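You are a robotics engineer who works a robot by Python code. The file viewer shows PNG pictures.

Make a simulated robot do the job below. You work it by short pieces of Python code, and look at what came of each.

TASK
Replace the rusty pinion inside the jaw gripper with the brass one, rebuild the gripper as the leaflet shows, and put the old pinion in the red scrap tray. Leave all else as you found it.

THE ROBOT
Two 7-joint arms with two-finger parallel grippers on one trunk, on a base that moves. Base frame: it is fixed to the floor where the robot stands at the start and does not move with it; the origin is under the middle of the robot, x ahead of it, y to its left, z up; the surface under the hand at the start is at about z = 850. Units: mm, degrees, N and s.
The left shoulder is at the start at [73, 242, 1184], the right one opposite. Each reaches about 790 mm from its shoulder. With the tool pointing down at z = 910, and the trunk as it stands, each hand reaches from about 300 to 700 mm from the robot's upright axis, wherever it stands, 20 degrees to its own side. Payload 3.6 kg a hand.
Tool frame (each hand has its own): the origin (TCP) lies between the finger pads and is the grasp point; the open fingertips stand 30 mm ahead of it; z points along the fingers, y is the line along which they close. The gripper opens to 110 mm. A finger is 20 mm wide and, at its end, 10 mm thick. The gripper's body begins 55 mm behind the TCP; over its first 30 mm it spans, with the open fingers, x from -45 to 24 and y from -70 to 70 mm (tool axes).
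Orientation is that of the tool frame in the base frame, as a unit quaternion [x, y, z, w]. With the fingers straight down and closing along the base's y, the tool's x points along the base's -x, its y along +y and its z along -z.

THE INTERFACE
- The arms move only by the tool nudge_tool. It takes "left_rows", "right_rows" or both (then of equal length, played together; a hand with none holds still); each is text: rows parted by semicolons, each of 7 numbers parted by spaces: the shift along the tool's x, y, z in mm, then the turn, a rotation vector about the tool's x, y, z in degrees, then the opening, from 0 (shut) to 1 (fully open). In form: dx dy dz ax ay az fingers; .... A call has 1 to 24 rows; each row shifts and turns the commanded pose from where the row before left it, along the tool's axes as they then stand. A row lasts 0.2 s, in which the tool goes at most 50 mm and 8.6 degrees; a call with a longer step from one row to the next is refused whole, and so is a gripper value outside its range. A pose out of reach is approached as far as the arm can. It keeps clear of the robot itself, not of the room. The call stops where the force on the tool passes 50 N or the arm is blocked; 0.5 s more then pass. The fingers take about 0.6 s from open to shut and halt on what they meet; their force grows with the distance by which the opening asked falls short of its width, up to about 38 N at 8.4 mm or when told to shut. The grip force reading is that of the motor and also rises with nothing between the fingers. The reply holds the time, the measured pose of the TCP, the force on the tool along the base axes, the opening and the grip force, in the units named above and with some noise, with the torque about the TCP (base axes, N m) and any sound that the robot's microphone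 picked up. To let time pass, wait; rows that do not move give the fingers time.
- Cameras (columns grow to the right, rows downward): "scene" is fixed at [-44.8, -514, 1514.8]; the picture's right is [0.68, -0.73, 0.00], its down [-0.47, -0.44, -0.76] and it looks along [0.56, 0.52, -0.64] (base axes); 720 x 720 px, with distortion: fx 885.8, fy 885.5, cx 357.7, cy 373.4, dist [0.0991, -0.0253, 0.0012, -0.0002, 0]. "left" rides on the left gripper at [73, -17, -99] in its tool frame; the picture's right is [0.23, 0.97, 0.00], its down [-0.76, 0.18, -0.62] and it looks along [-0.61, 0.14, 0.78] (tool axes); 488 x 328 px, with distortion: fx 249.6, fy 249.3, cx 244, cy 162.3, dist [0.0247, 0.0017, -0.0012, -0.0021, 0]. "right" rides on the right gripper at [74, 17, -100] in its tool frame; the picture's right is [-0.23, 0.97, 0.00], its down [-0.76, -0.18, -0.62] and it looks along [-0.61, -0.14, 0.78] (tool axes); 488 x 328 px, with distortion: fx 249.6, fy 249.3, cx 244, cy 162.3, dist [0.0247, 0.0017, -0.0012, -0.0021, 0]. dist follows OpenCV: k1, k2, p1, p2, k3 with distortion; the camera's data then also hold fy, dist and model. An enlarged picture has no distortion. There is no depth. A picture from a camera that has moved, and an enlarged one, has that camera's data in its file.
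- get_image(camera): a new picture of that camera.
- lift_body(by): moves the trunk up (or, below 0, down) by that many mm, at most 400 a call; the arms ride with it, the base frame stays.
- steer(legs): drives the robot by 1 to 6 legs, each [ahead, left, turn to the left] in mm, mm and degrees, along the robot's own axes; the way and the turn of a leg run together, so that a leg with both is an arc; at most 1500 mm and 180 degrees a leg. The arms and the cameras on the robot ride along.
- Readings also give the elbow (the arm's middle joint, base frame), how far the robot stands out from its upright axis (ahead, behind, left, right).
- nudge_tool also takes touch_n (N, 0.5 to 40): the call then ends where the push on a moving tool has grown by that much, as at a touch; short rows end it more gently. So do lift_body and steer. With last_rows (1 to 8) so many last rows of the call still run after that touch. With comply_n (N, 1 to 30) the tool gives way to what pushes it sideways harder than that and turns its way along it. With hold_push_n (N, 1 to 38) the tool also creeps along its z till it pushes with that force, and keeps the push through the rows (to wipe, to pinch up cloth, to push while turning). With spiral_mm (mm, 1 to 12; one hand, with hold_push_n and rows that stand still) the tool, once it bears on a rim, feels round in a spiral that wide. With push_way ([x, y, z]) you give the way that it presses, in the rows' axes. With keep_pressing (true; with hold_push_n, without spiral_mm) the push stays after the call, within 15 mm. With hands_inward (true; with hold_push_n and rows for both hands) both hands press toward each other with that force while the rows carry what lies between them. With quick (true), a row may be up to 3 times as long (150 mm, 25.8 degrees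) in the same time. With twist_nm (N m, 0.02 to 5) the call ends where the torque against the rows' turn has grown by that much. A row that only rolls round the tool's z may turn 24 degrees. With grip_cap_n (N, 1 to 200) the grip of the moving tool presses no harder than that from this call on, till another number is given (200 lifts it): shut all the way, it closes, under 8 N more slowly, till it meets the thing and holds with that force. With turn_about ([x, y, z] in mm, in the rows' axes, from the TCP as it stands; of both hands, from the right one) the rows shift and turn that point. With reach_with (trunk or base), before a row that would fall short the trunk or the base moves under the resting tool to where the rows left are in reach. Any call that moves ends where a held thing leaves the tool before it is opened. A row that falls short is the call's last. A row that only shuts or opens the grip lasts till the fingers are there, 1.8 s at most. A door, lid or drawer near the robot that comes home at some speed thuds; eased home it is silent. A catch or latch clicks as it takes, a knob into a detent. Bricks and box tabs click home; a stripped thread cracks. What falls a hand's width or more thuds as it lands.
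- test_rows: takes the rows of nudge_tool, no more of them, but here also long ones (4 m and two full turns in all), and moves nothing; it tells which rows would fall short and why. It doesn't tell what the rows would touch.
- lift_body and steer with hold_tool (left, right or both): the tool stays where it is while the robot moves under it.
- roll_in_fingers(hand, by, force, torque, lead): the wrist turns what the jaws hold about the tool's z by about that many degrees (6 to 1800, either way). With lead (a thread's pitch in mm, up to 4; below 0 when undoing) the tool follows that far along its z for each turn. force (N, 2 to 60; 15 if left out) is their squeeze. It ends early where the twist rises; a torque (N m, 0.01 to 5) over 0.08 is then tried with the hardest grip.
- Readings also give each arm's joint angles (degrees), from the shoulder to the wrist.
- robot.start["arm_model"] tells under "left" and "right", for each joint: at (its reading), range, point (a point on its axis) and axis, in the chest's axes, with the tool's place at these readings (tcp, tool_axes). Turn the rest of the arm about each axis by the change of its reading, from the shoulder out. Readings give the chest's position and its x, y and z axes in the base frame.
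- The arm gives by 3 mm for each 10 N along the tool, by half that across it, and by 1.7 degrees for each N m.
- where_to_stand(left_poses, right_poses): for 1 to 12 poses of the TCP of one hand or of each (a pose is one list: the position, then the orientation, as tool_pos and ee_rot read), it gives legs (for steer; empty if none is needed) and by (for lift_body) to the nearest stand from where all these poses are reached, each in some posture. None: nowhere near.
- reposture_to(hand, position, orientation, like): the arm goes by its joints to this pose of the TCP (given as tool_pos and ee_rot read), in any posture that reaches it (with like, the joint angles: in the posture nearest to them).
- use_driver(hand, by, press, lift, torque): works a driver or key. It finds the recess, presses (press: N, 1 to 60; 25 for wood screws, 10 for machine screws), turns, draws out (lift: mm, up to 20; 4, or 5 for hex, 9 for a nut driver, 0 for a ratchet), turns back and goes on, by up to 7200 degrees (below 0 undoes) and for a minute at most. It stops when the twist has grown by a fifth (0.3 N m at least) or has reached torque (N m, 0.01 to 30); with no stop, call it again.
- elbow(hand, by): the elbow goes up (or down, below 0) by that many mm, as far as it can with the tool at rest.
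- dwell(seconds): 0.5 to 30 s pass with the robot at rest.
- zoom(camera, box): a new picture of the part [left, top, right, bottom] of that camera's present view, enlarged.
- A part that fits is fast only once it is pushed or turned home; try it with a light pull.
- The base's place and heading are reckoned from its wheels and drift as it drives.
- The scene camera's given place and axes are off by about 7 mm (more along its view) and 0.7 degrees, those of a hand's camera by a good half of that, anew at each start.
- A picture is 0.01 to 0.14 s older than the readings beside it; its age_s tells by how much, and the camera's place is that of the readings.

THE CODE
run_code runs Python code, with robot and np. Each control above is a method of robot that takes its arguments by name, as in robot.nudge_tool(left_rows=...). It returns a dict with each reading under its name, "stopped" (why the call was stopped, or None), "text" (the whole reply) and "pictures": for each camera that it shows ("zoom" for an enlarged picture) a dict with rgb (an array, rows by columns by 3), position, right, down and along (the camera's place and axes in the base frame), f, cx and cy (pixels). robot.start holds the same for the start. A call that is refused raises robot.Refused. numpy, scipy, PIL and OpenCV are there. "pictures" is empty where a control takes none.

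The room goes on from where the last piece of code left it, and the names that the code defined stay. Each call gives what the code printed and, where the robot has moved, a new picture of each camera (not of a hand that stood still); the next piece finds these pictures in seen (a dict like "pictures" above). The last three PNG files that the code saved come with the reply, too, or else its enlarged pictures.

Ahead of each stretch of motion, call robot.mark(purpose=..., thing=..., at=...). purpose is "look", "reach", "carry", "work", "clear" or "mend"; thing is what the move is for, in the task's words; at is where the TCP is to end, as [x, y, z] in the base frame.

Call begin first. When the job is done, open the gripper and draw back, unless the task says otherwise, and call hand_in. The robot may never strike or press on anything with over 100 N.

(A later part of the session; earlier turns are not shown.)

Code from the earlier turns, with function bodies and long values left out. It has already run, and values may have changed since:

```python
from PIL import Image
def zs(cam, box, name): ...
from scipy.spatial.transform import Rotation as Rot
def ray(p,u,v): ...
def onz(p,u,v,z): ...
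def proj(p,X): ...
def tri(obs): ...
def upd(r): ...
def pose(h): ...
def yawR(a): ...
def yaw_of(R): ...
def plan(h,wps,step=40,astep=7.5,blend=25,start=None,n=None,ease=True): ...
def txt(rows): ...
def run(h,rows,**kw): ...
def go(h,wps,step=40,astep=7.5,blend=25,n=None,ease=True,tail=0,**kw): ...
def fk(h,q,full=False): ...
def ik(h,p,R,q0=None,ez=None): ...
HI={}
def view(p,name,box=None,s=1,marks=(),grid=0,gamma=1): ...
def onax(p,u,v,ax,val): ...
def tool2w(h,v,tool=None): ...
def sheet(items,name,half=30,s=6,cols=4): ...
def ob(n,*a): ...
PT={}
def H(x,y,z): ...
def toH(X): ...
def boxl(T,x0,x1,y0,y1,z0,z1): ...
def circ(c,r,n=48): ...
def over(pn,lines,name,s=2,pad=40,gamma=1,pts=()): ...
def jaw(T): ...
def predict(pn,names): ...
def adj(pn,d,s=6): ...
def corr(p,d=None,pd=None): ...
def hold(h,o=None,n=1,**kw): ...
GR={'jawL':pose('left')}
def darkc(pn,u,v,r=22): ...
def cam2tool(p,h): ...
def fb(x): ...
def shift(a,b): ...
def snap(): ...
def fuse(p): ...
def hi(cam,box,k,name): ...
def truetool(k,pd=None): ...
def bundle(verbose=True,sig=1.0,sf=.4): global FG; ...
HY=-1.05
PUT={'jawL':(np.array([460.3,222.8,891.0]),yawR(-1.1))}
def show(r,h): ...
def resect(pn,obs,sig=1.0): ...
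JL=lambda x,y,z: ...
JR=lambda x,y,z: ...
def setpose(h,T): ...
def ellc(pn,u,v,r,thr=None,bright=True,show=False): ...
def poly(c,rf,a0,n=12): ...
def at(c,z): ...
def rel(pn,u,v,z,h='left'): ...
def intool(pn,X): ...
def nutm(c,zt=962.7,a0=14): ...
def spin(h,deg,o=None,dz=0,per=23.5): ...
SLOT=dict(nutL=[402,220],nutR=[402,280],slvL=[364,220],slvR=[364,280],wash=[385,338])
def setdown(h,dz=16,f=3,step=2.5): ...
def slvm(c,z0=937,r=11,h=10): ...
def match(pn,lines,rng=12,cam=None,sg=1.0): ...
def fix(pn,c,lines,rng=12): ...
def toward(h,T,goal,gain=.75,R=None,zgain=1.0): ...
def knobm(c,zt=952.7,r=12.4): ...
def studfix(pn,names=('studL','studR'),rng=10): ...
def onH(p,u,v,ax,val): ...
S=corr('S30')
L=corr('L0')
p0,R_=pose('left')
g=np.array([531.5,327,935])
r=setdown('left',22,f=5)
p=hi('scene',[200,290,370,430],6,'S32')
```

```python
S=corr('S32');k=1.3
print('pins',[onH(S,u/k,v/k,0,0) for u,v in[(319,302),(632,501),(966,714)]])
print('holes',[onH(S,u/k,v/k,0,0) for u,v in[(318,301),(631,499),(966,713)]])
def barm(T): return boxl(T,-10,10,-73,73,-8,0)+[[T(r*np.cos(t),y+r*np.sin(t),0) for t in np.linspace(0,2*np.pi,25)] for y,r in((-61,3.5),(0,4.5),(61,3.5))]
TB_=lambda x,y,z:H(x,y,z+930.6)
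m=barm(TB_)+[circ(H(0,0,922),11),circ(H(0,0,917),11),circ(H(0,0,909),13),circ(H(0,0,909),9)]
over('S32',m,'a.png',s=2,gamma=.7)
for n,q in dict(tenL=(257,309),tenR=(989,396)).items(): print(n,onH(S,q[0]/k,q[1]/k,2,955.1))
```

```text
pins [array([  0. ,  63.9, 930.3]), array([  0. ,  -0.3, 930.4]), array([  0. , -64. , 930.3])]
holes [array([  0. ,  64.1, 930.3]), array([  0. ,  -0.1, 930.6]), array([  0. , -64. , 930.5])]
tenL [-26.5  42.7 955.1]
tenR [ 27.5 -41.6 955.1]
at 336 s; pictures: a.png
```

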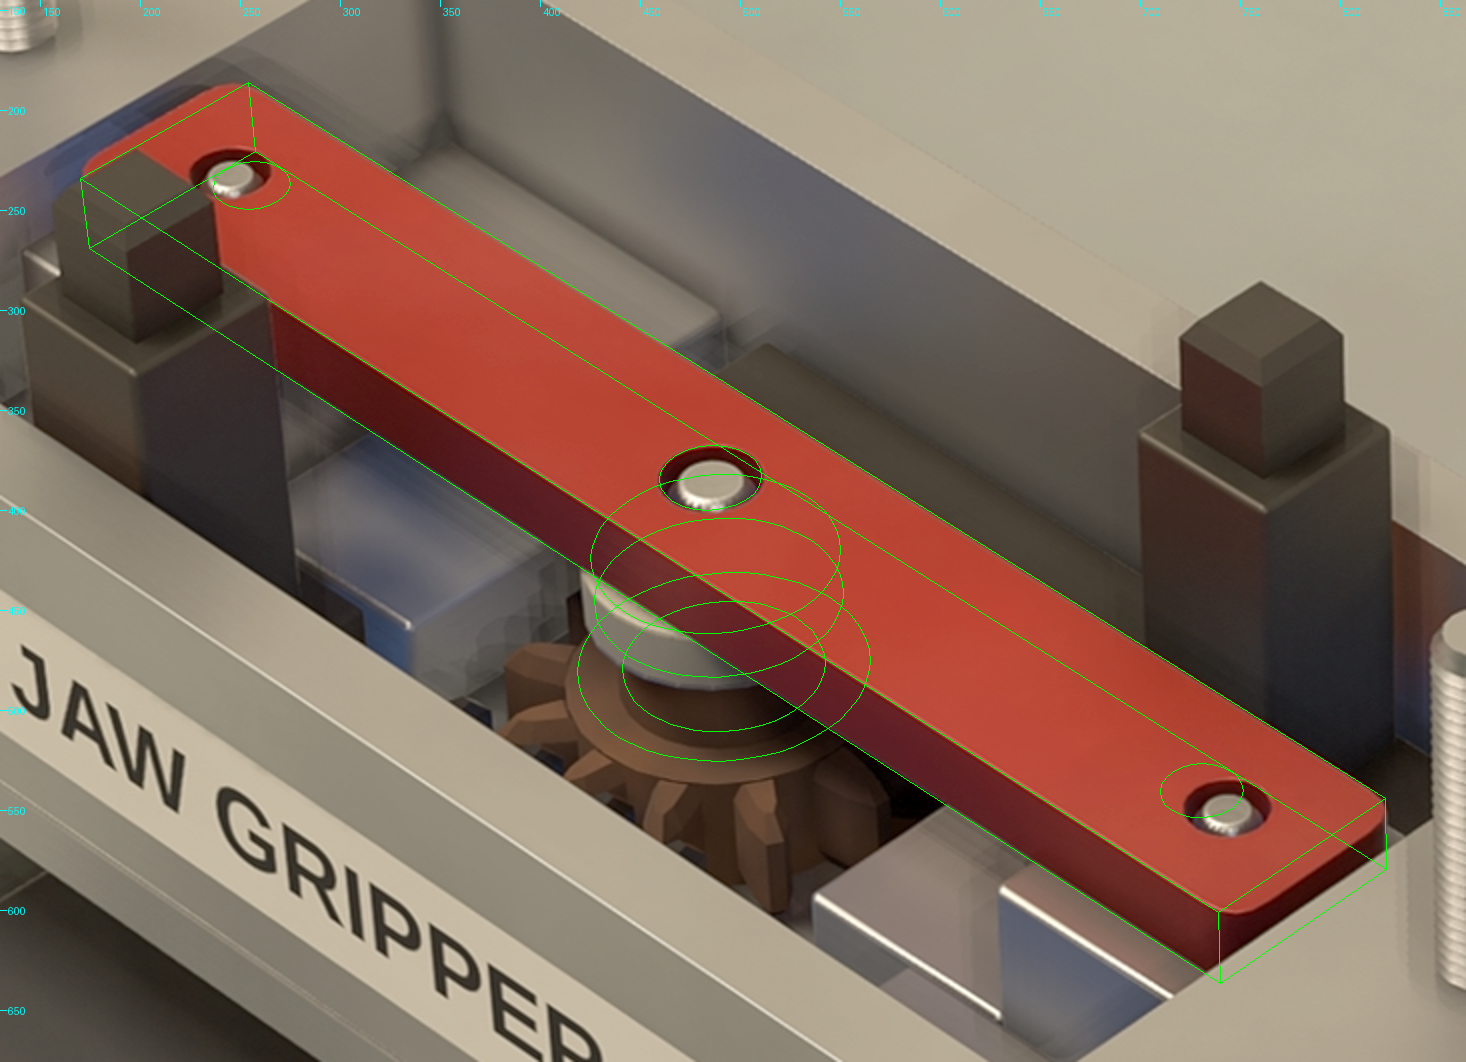

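```python
PT['shaft']=H(0,0,930.0);PT['pinL']=H(0,64,930.0);PT['pinR']=H(0,-64,930.0)
robot.mark(purpose='clear',thing='cover of the gripper',at=list(pose('left')[0]+[0,0,40]))
run('left',[[0,0,.6,0,0,0,0],[0]*6+[38/110]]);PUT['cover']=pose('left');p0,_=pose('left');c=H(0,0,930.6)
robot.mark(purpose='reach',thing='red bar of the gripper',at=[c[0],c[1],953.5])
r=go('left',[(p0+[0,0,50],None,None),([495,220,1012],None,32),([c[0]+3,c[1]+6,1020],yawR(HY-90),None),([c[0],c[1],978],None,None)],step=40,blend=25,tail=2)
def barm(T): return boxl(T,-10,10,-74,74,-8,0)[1:2]+[[T(r*np.cos(t),y+r*np.sin(t),0) for t in np.linspace(0,2*np.pi,25)] for y,r in((-64,3.75),(0,4.5),(64,3.75))]
p=hi('left',[130,0,360,200],4,'L33');T=fix('L33',c,barm(TB_));over('L33',barm(TB_),'a.png',s=1.6,gamma=.7,pad=220)
```

```text
t 337.0 stop  | left pos [531.6, 325.4, 921.0] yaw -90.9 z [0.4 0.1] F [0.2, 0.2, -0.2] M [0.0, 0.01, -0.01] w 38.4 g 0.0
t 339.8 stop  | left pos [428.8, 27.2, 977.0] yaw -91.1 z [-0.1 -0.1] F [0.4, -0.3, 0.2] M [0.0, 0.0, -0.04] w 32.3 g 0.1
shift [-3.2 -0.2]
resect [0.44, 0.03, 0.0, -0.0, 0.03, 0.01] res [0.1 0. ] tool [428.7  27.2 976. ] yaw -91.05
at 340 s; pictures: scene, left
```

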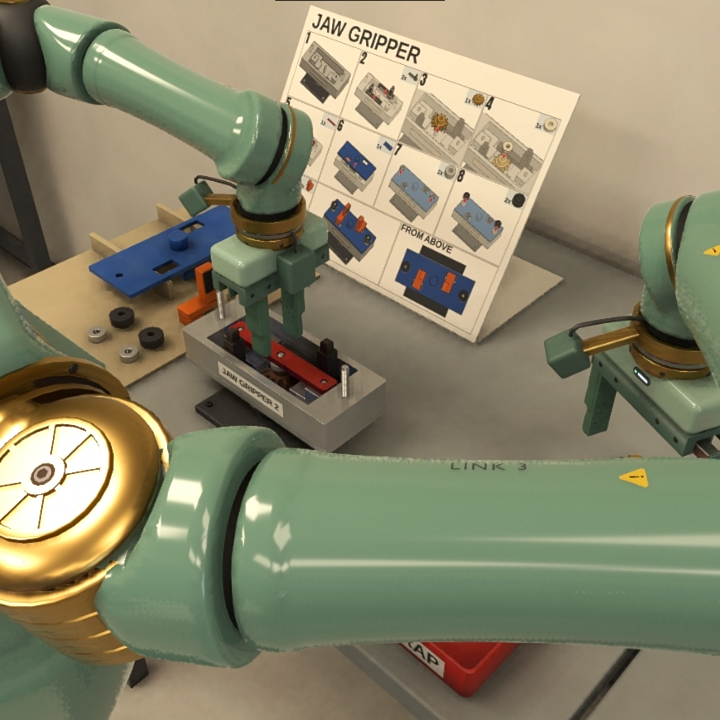

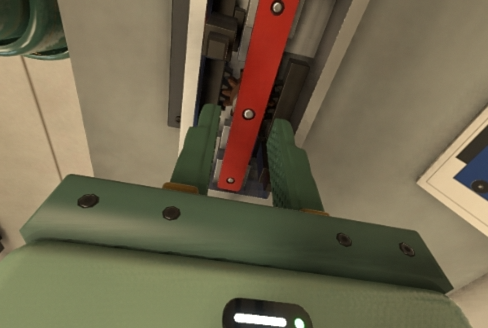

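```python
C=corr('L33');view('L33','a.png',box=(200,0,800,800),s=1.5,gamma=.7,grid=50,marks=[[proj(C,X) for X in l] for l in barm(TB_)])
```

```text
at 340 s; pictures: a.png
```

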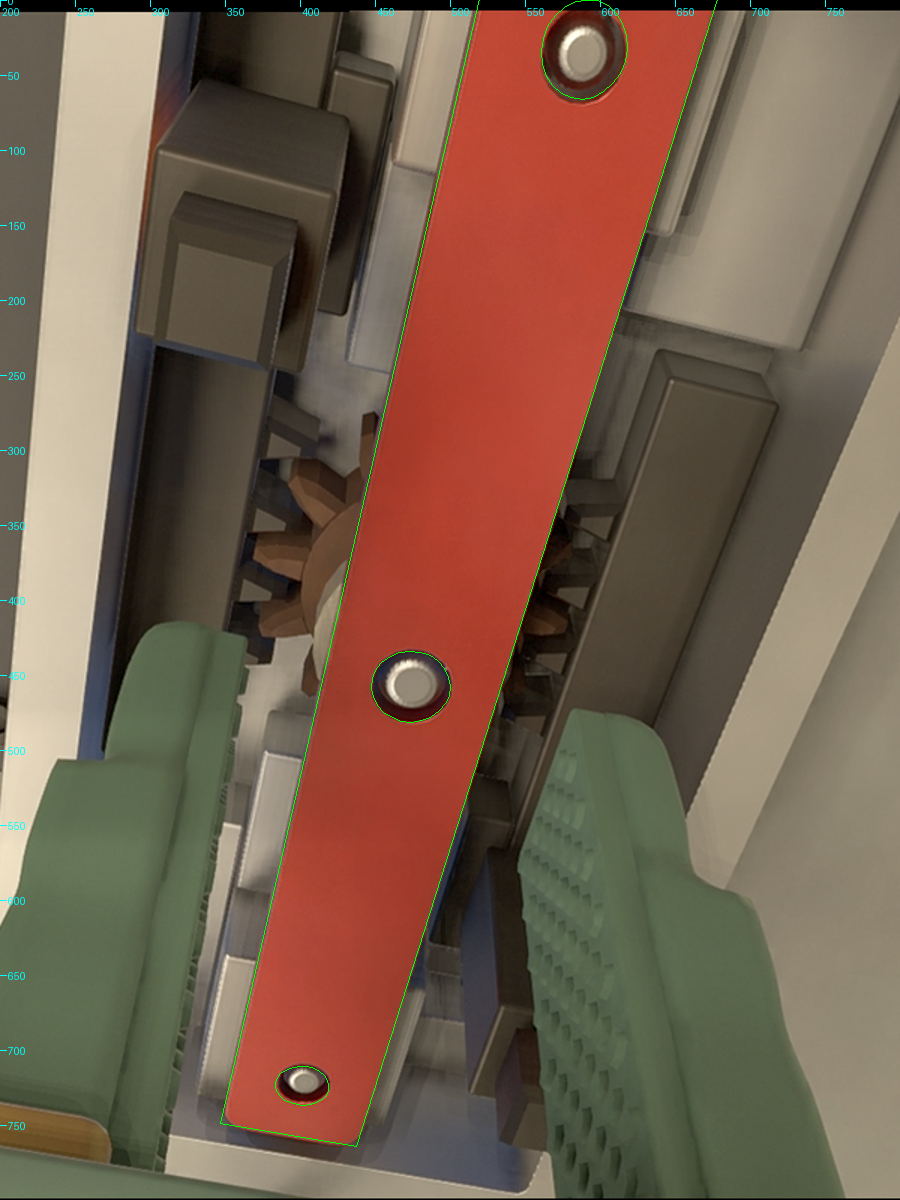

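```python
YB=HY-90
def holes(T,ys=(-64,0,64)): return {y:[T(r*np.cos(t),y+r*np.sin(t),0) for t in np.linspace(0,2*np.pi,25)] for y,r in((-64,3.75),(0,4.5),(64,3.75)) if y in ys}
def barfix(pn,T,ys=(0,64)):
    return resect(pn,[(T(0,y,0),proj(corr(pn),T(0,y,0))+match(pn,[l],9)) for y,l in holes(T,ys).items()])
toward('left',T,c,R=yawR(YB))
r=go('left',[(at(c,966),yawR(YB),None),(at(c,954.2),None,29)],step=6,touch_n=6,tail=1)
p=hi('left',[160,0,330,200],4,'L34');T=barfix('L34',TB_);d=intool('L34',c);print(d)
C=corr('L34');view('L34','a.png',s=1.2,gamma=.7,grid=50,marks=[[proj(C,X) for X in l] for l in barm(TB_)])
```

```text
t 341.2 stop  | left pos [432.2, 28.3, 956.6] yaw -91.1 z [-0.3  0. ] F [0.2, -0.5, -0.2] M [0.01, -0.01, -0.02] w 29.2 g 0.0
resect [0.36, 0.43, 0.15, -0.03, 0.02, 0.01] res [0.1 0.1 0.1 0.2] tool [432.5  28.1 956.2] yaw -91.11
[-0.9 -1.5 25.6]
at 341 s; pictures: scene, left, a.png
```

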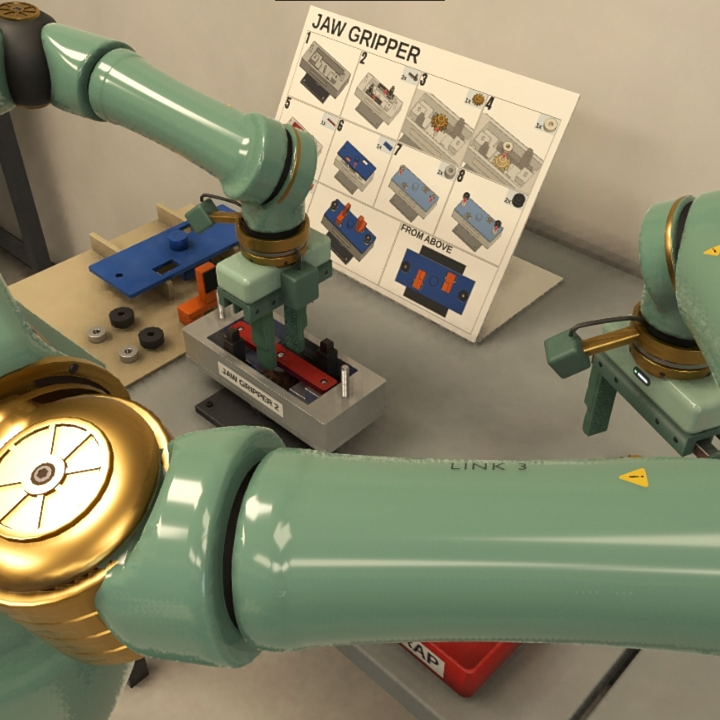

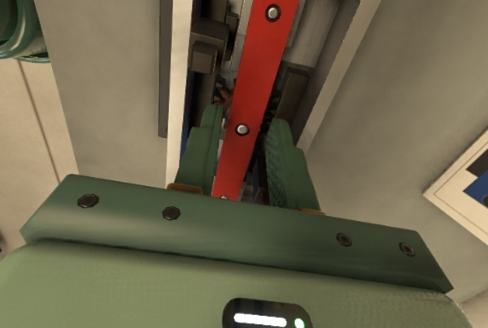

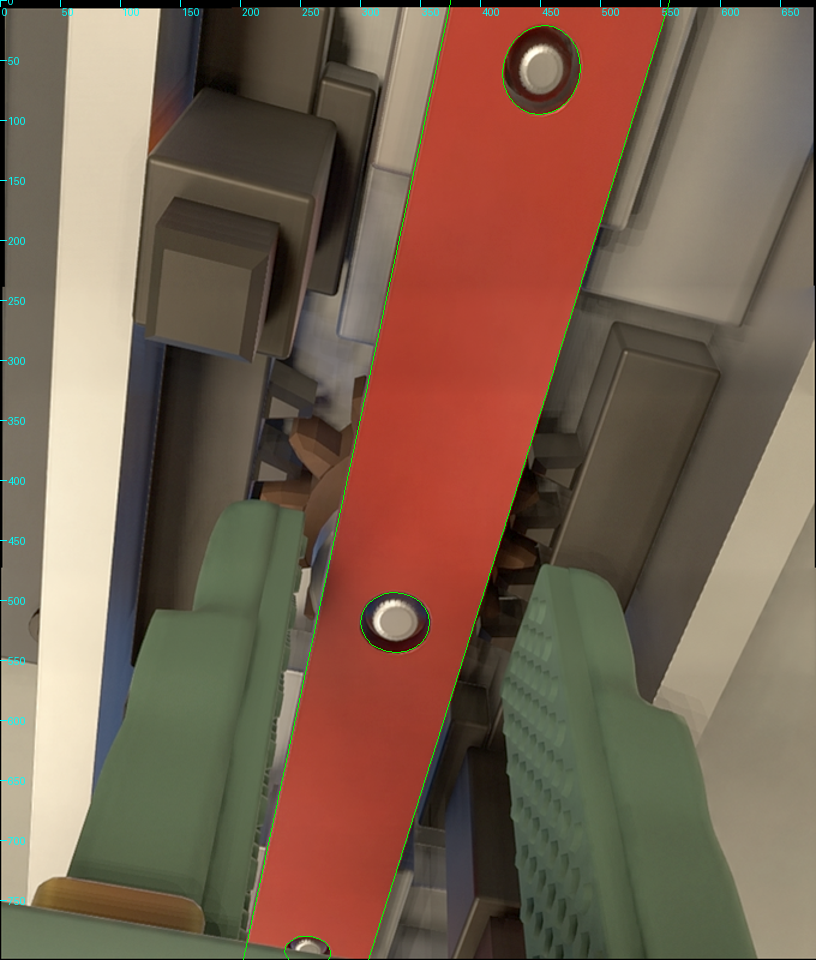

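```python
toward('left',T,c,gain=.9,R=yawR(YB))
r=run('left',plan('left',[(at(c,953.8),yawR(YB),26)],n=1)+[[0]*6+[26/110]]+[[0]*6+[0]]*2)
p=hi('left',[160,0,330,200],4,'L35');T=barfix('L35',TB_);GR['bar']=T;print(intool('L35',c))
p0,R_=pose('left')
robot.mark(purpose='carry',thing='red bar of the gripper',at=[533,412,913])
r=go('left',[(p0+[0,0,22],None,None)],step=4,touch_n=10)
p=hi('left',[160,0,330,200],4,'L36')
Image.fromarray(np.hstack([HI['L35']['rgb'],HI['L36']['rgb']])).save('a.png')
p=hi('scene',[220,300,340,420],6,'S36');view(p,'b.png',s=1.3,gamma=.75)
```

```text
t 343.0 stop  | left pos [431.7, 28.0, 955.0] yaw -91.1 z [-0.3  0. ] F [0.8, -2.3, 5.4] M [0.14, -0.04, -0.03] w 19.6 g 38.0
resect [0.08, 0.03, -0.24, -0.0, 0.01, -0.0] res [ 0.1  0.4 -0.  -0.3] tool [431.1  28.  954.4] yaw -91.10
[-0.8 -0.1 23.8]
t 344.9 stop  | left pos [431.0, 27.1, 975.2] yaw -91.1 z [-0.4 -0.1] F [0.9, 0.0, -0.6] M [-0.03, 0.0, 0.0] w 19.6 g 38.0
at 345 s; pictures: scene, left, a.png, b.png
```

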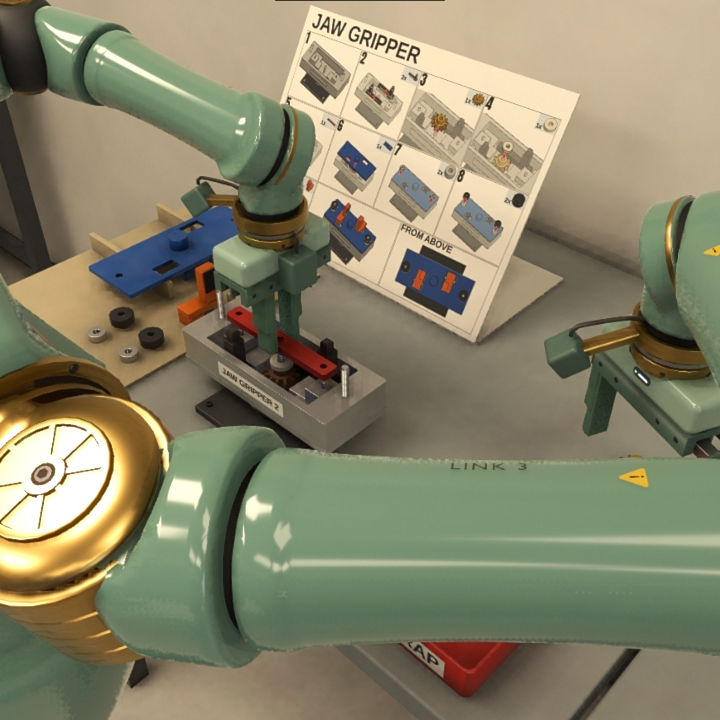

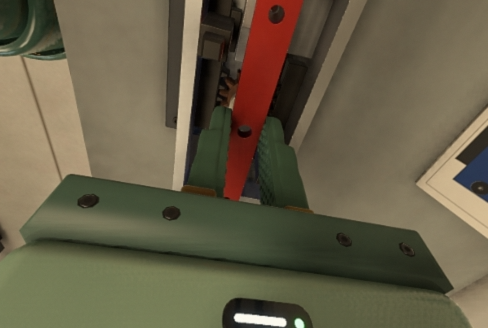

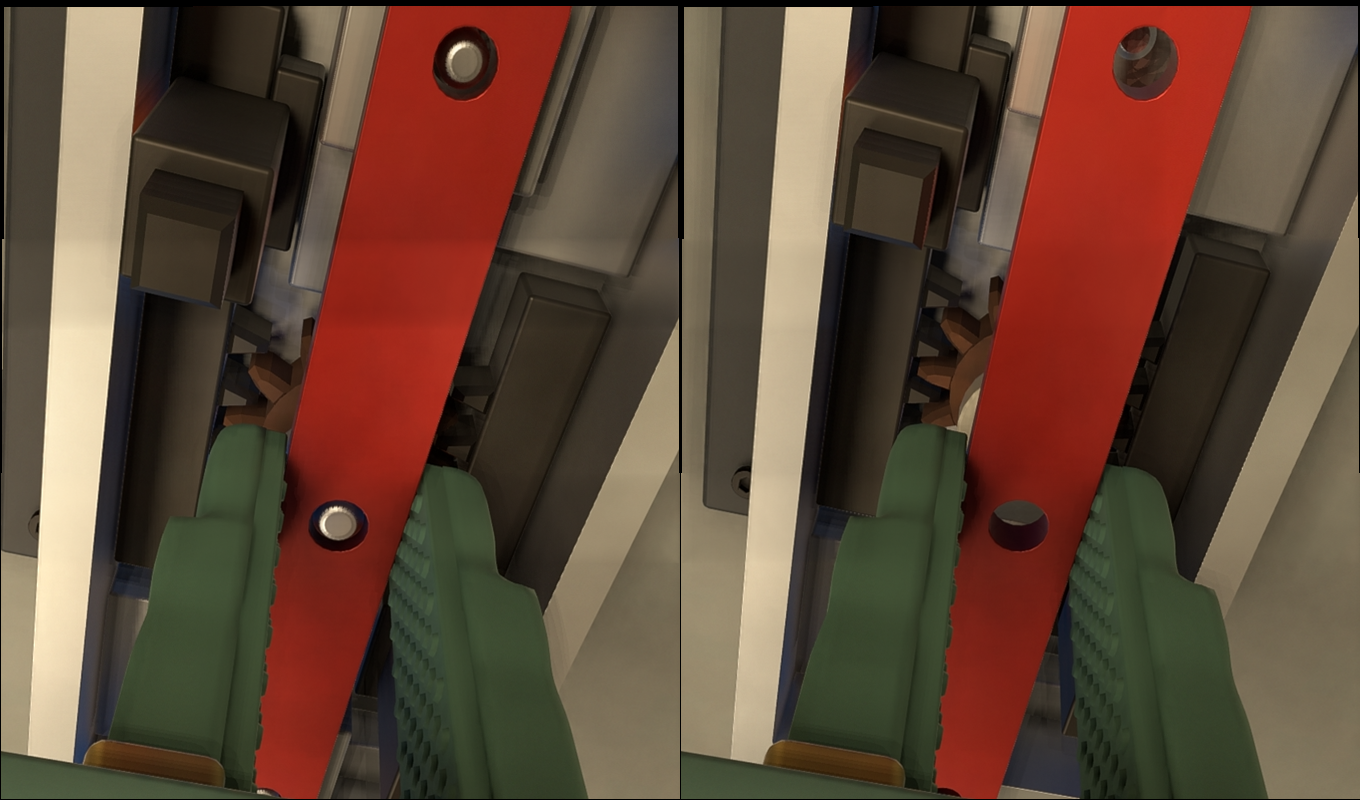

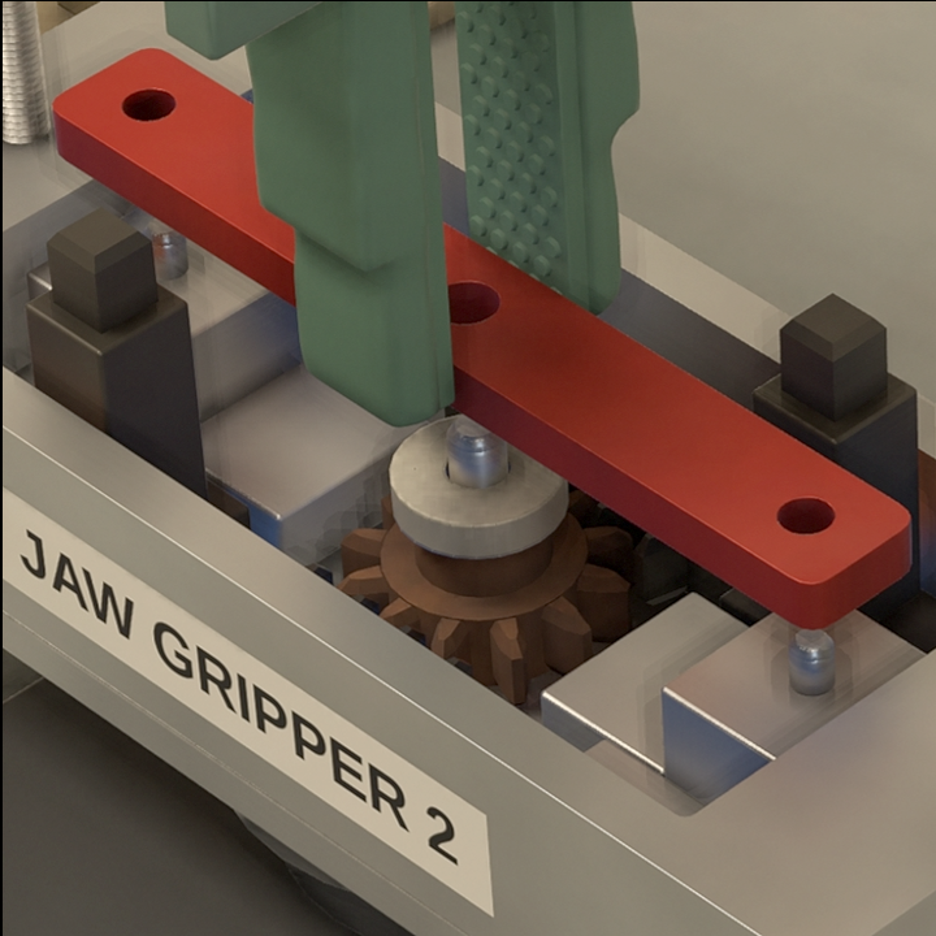

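```python
p0,R_=pose('left');g=np.array([533,411,924])
r=go('left',[(p0+[0,0,45],None,None),([470,180,1022],yawR(-50),None),([g[0],g[1]-15,990],yawR(-3),None),([g[0],g[1],955],yawR(HY),None),(g,None,None)],step=36,astep=7.5,blend=30)
r=setdown('left',17)
```

```text
t 349.1 stop  | left pos [533.3, 411.7, 925.1] yaw -1.1 z [0.4 0.2] F [0.9, 0.4, -0.2] M [0.0, 0.02, 0.01] w 19.6 g 38.5
t 351.0 stop stopped in row 7 (left hand): the force on the tool changed by as much as w | left pos [534.1, 410.0, 914.7] yaw -1.1 z [0.4 0.2] F [-0.2, 0.4, -0.6] M [0.0, -0.02, -0.01] w 19.6 g 37.7
at 351 s; pictures: scene, left
```

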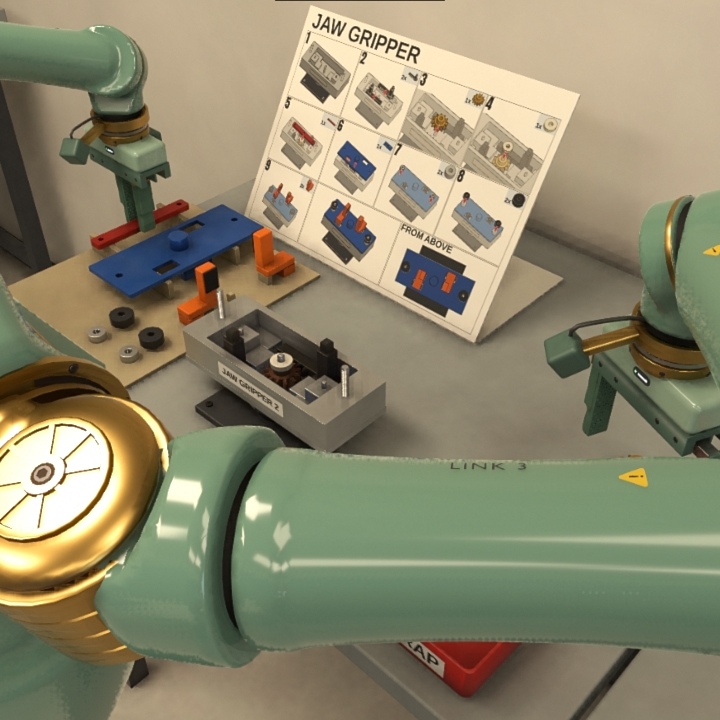

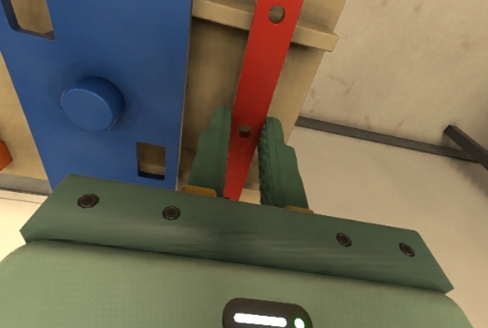

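```python
p=hi('scene',[200,290,370,430],6,'S37')
c=H(0,0,930.3)
m=[circ(at(c,922),12),circ(at(c,916),12),circ(at(c,908),14.2),circ(at(c,908),9),circ(c,2.5),circ(at(c,922),4.2),circ(at(c,906),21)]
over('S37',m,'a.png',s=3.4,gamma=.7,pad=40)
view('S37','b.png',s=1.3,grid=100,gamma=.7)
```

```text
at 351 s; pictures: a.png, b.png
```

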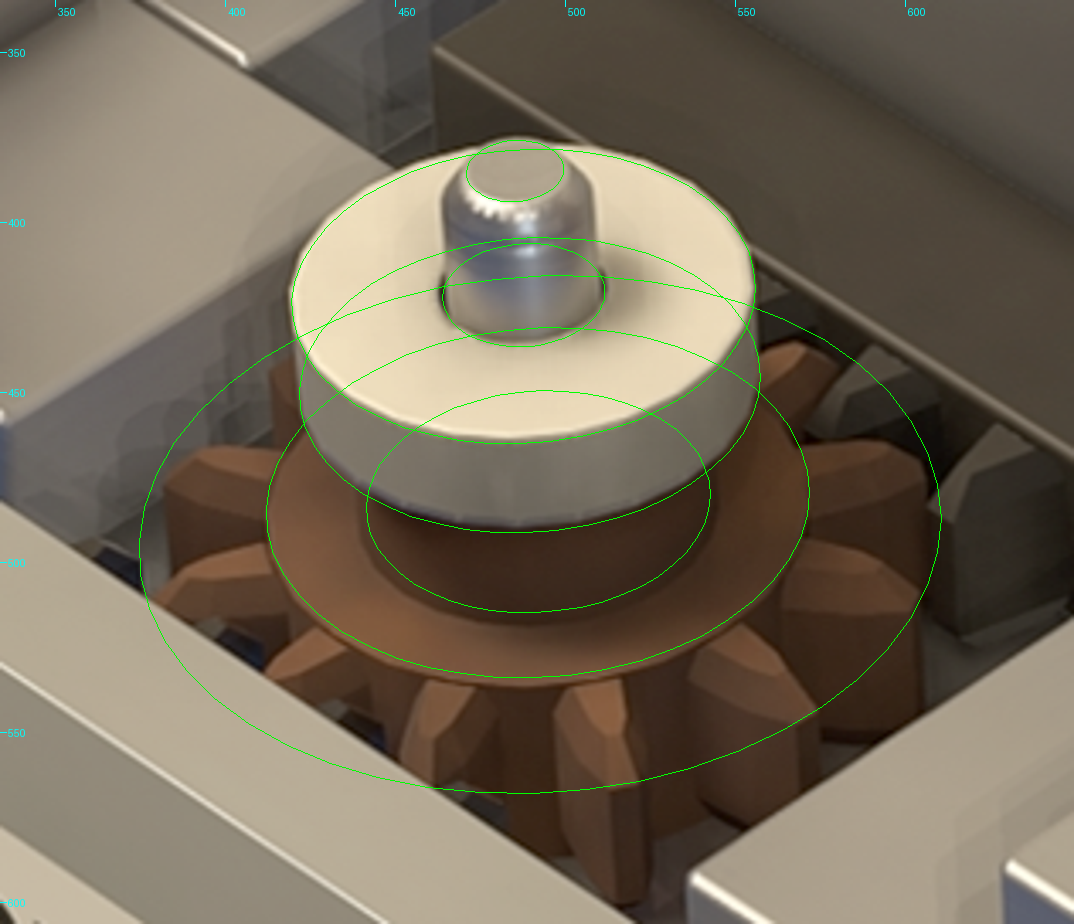

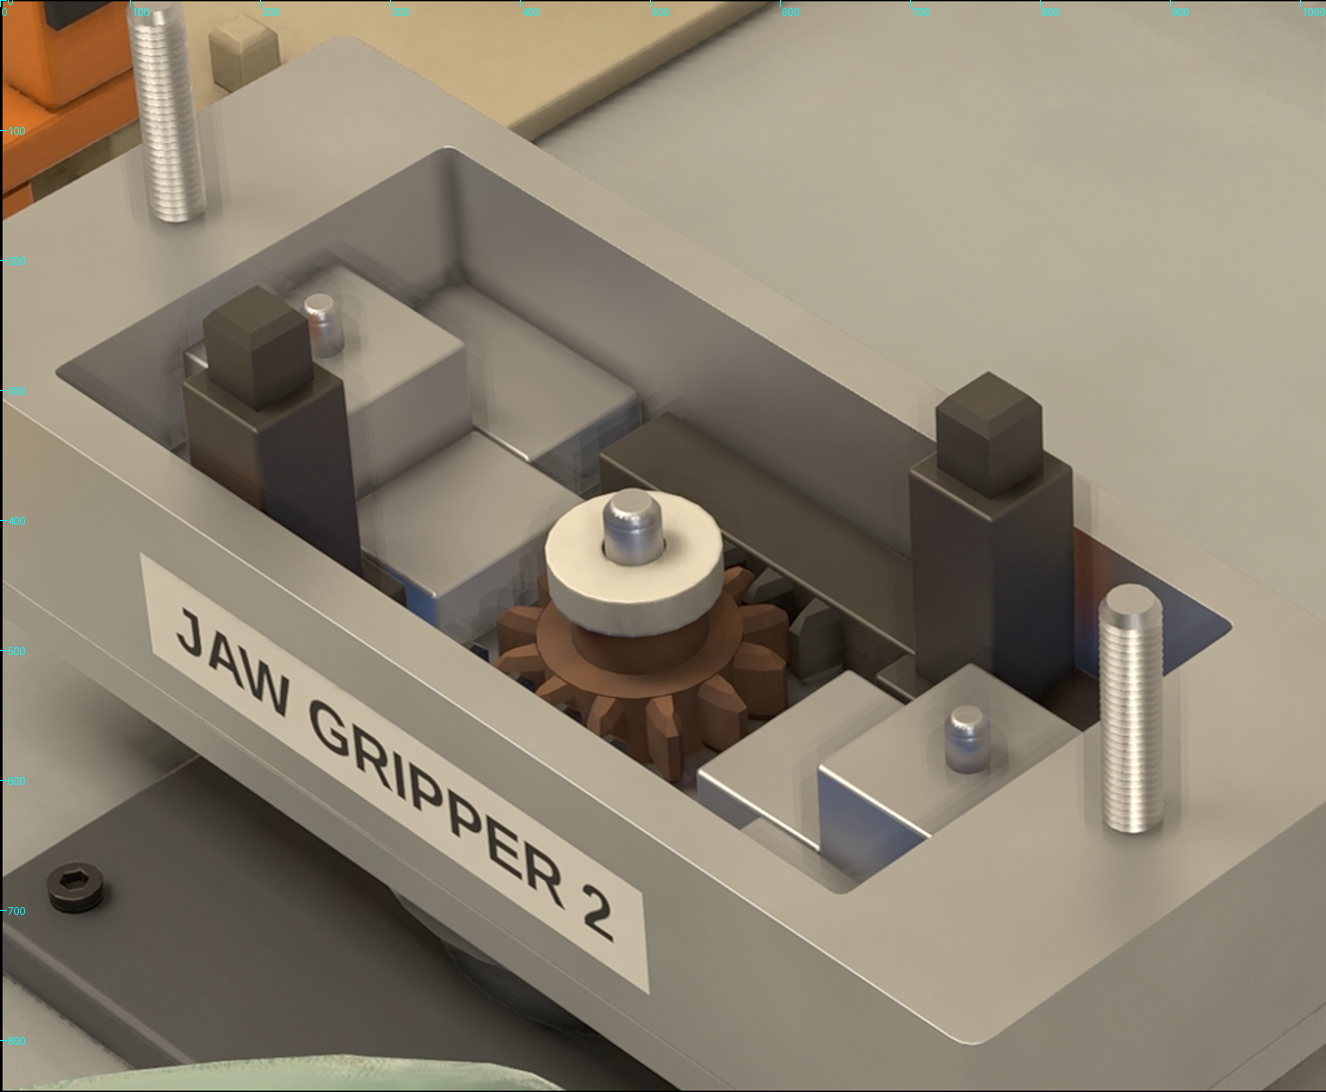

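```python
PT['shaft']=H(0,0,930.5);c=PT['shaft']
robot.mark(purpose='clear',thing='red bar of the gripper',at=list(pose('left')[0]+[0,0,40]))
run('left',[[0,0,.7,0,0,0,0],[0]*6+[33/110]]);PUT['bar']=pose('left');p0,_=pose('left')
robot.mark(purpose='reach',thing='washer of the gripper',at=[c[0],c[1],946.5])
r=go('left',[(p0+[0,0,50],None,None),([490,240,1012],None,35),([c[0]+3,c[1]+10,1022],yawR(HY),None),([c[0],c[1],972],None,None)],step=40,blend=25,tail=2)
def washm(c,z0=916.4): return [circ(at(c,z0+6),12),circ(at(c,z0),12),circ(at(c,z0+6),4.3)]
p=hi('left',[30,20,440,200],4,'L38');T=studfix('L38');over('L38',washm(c)+[circ(c,2.5)],'a.png',s=3,gamma=.7,pad=110);view(p,'b.png',s=.9,gamma=.7,grid=100)
```

```text
t 351.7 stop  | left pos [533.3, 411.5, 913.2] yaw -1.1 z [0.4 0.2] F [-0.5, 0.6, 1.1] M [0.0, -0.01, 0.01] w 33.4 g 0.1
t 355.0 stop  | left pos [430.2, 26.2, 971.4] yaw -0.9 z [0.4 0.2] F [0.0, 0.6, -0.3] M [-0.01, -0.03, -0.02] w 34.5 g 0.1
resect [0.17, 0.4, -0.03, -0.03, 0.01, 0.04] res [ 0.   0.6  0.1 -0.2] tool [431.   26.7 971.5] yaw -0.92
at 355 s; pictures: scene, left, a.png, b.png
```

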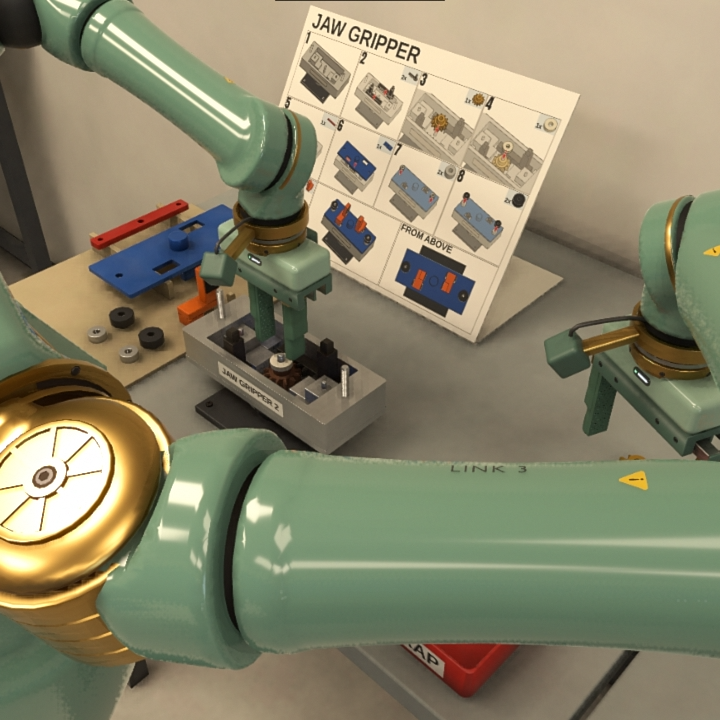

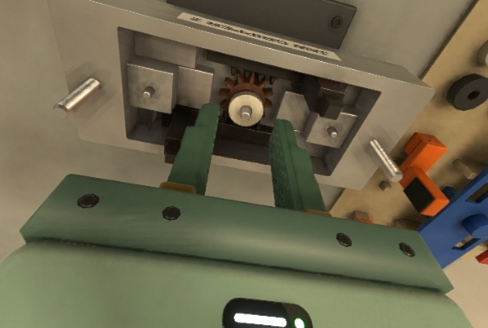

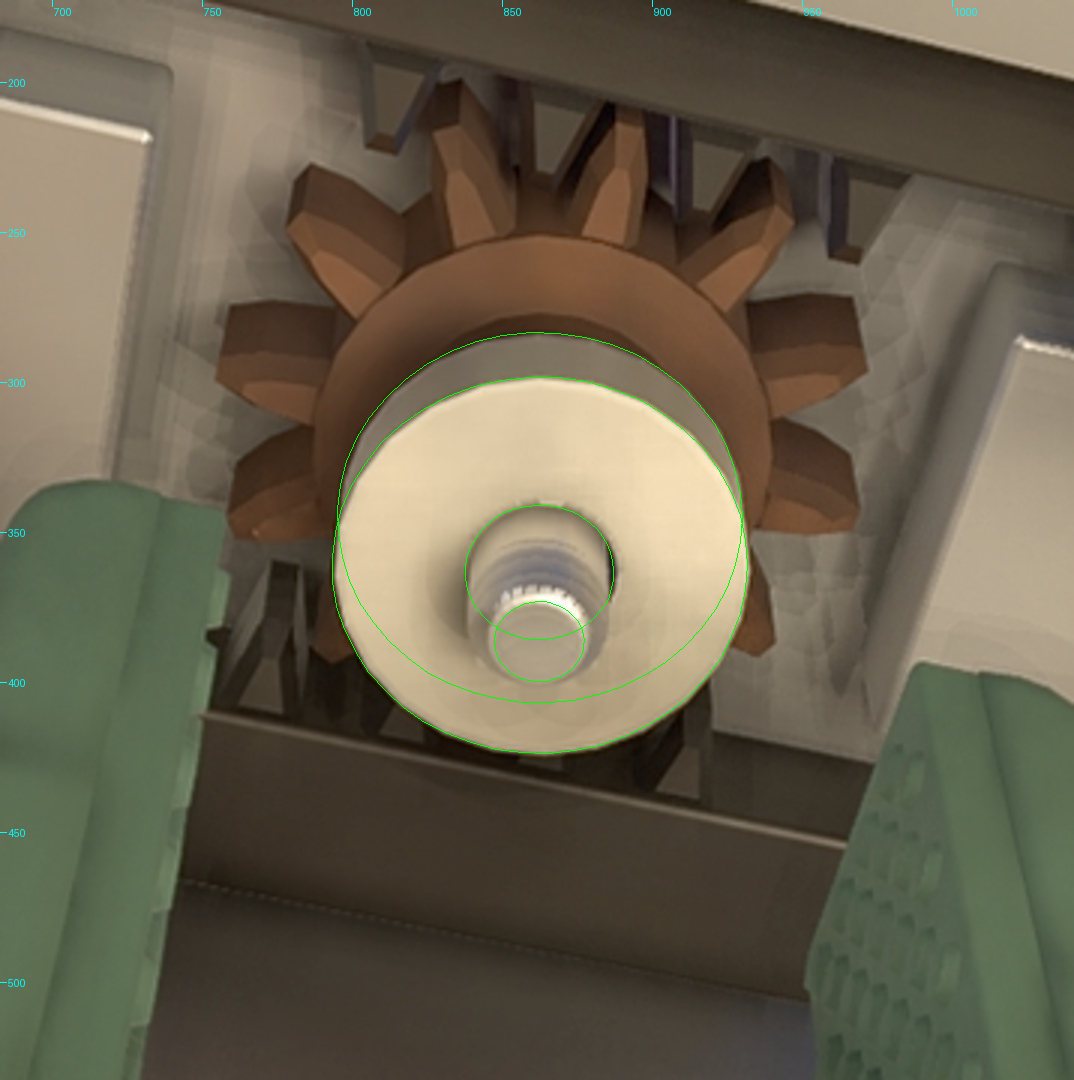

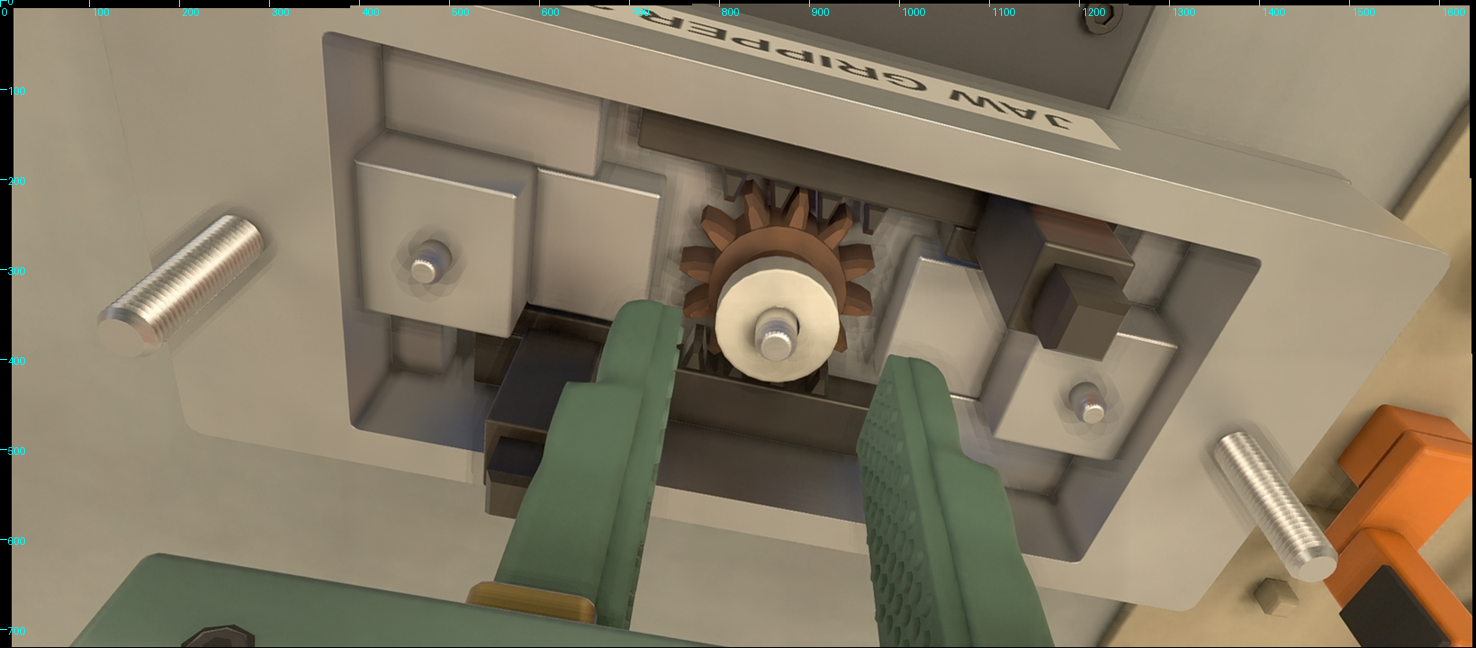

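```python
toward('left',T,c,R=yawR(HY))
r=go('left',[(at(c,960),yawR(HY),None),(at(c,946.3),None,32)],step=6,touch_n=6,tail=1)
p=hi('left',[120,40,380,190],4,'L39')
T=resect('L39',[(n,proj(corr('L39'),PT[n])+match('L39',[circ(PT[n],rr)],9)) for n,rr in(('pinL',1.9),('pinR',1.9))]+[(c,proj(corr('L39'),c)+match('L39',washm(c)[:1],9))])
d=intool('L39',at(c,916.4));print(d)
over('L39',washm(c)+[circ(c,2.5),circ(PT['pinL'],1.9),circ(PT['pinR'],1.9)],'a.png',s=1.5,gamma=.7,pad=60)
```

```text
t 356.8 stop  | left pos [431.0, 29.1, 946.9] yaw -1.0 z [-0.8 -0.2] F [-0.2, 0.8, 0.2] M [-0.03, 0.0, 0.0] w 31.1 g 0.1
resect [-0.04, -0.04, 0.17, -0.01, 0.01, 0.05] res [ 0.4  0.5  0.8 -0.7 -1.3  0.3] tool [431.   29.  946.3] yaw -1.03
[-0.3 -1.8 29.9]
at 357 s; pictures: scene, left, a.png
```

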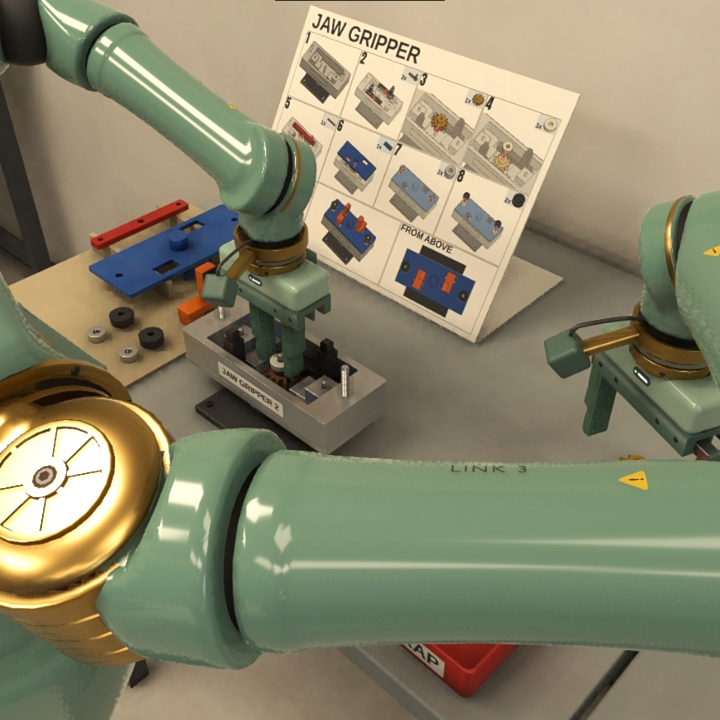

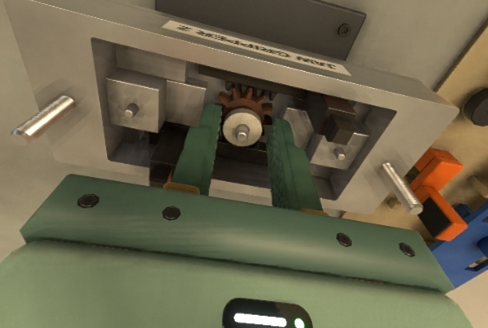

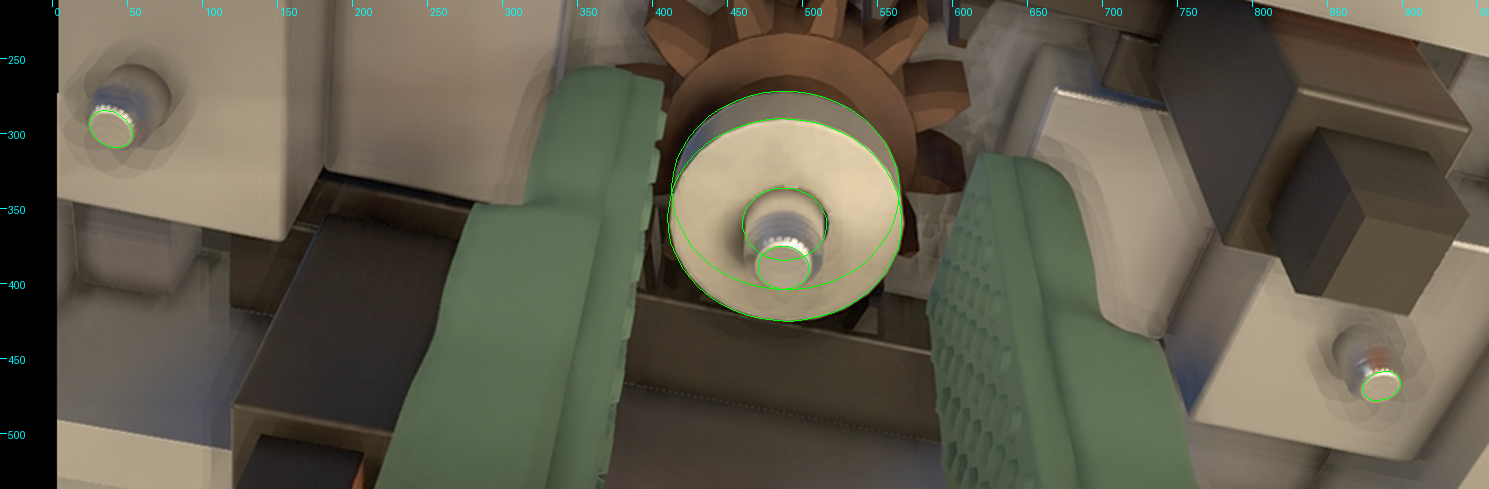

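```python
toward('left',T,c,gain=.85,R=yawR(HY))
r=run('left',plan('left',[(at(c,946.5),yawR(HY),28)],n=1)+[[0]*6+[0]]*2)
p0,R_=pose('left');g=np.r_[SLOT['wash'],896]
robot.mark(purpose='carry',thing='washer of the gripper',at=[g[0],g[1],886.3])
r=go('left',[(p0+[0,0,20],None,None)],step=4,touch_n=12)
p=hi('left',[160,60,340,190],4,'L40');view(p,'a.png',s=1.3)
if not r['stopped'] and r['left_gripper_width']>21:
    p0,R_=pose('left')
    r=go('left',[(p0+[0,0,52],None,None),([400,200,1018],None,None),([g[0],g[1],950],yawR(HY),None),(g,None,None)],step=40,blend=30)
    r=setdown('left',17)
p=hi('scene',[200,290,370,430],6,'S41');view(p,'b.png',s=1.3,grid=100,gamma=.7)
```

```text
t 357.5 stop  | left pos [430.7, 27.6, 947.0] yaw -1.0 z [ 0.6 -0. ] F [1.1, 1.9, 0.0] M [0.02, -0.03, 0.04] w 22.6 g 37.6
t 359.2 stop  | left pos [429.6, 25.7, 965.7] yaw -1.0 z [ 0.6 -0.2] F [0.1, -0.4, -0.2] M [-0.01, -0.03, 0.02] w 22.6 g 38.1
t 362.0 stop  | left pos [386.6, 339.0, 893.7] yaw -1.1 z [-0.2 -0.2] F [-0.5, 0.8, 0.2] M [-0.02, 0.01, 0.0] w 22.6 g 38.6
t 363.8 stop stopped in row 6 (left hand): the force on the tool changed by as much as w | left pos [387.9, 336.7, 885.4] yaw -1.1 z [-0.2  0. ] F [0.0, 0.7, 1.7] M [0.03, -0.03, 0.01] w 22.6 g 38.0
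at 364 s; pictures: scene, left, a.png, b.png
```

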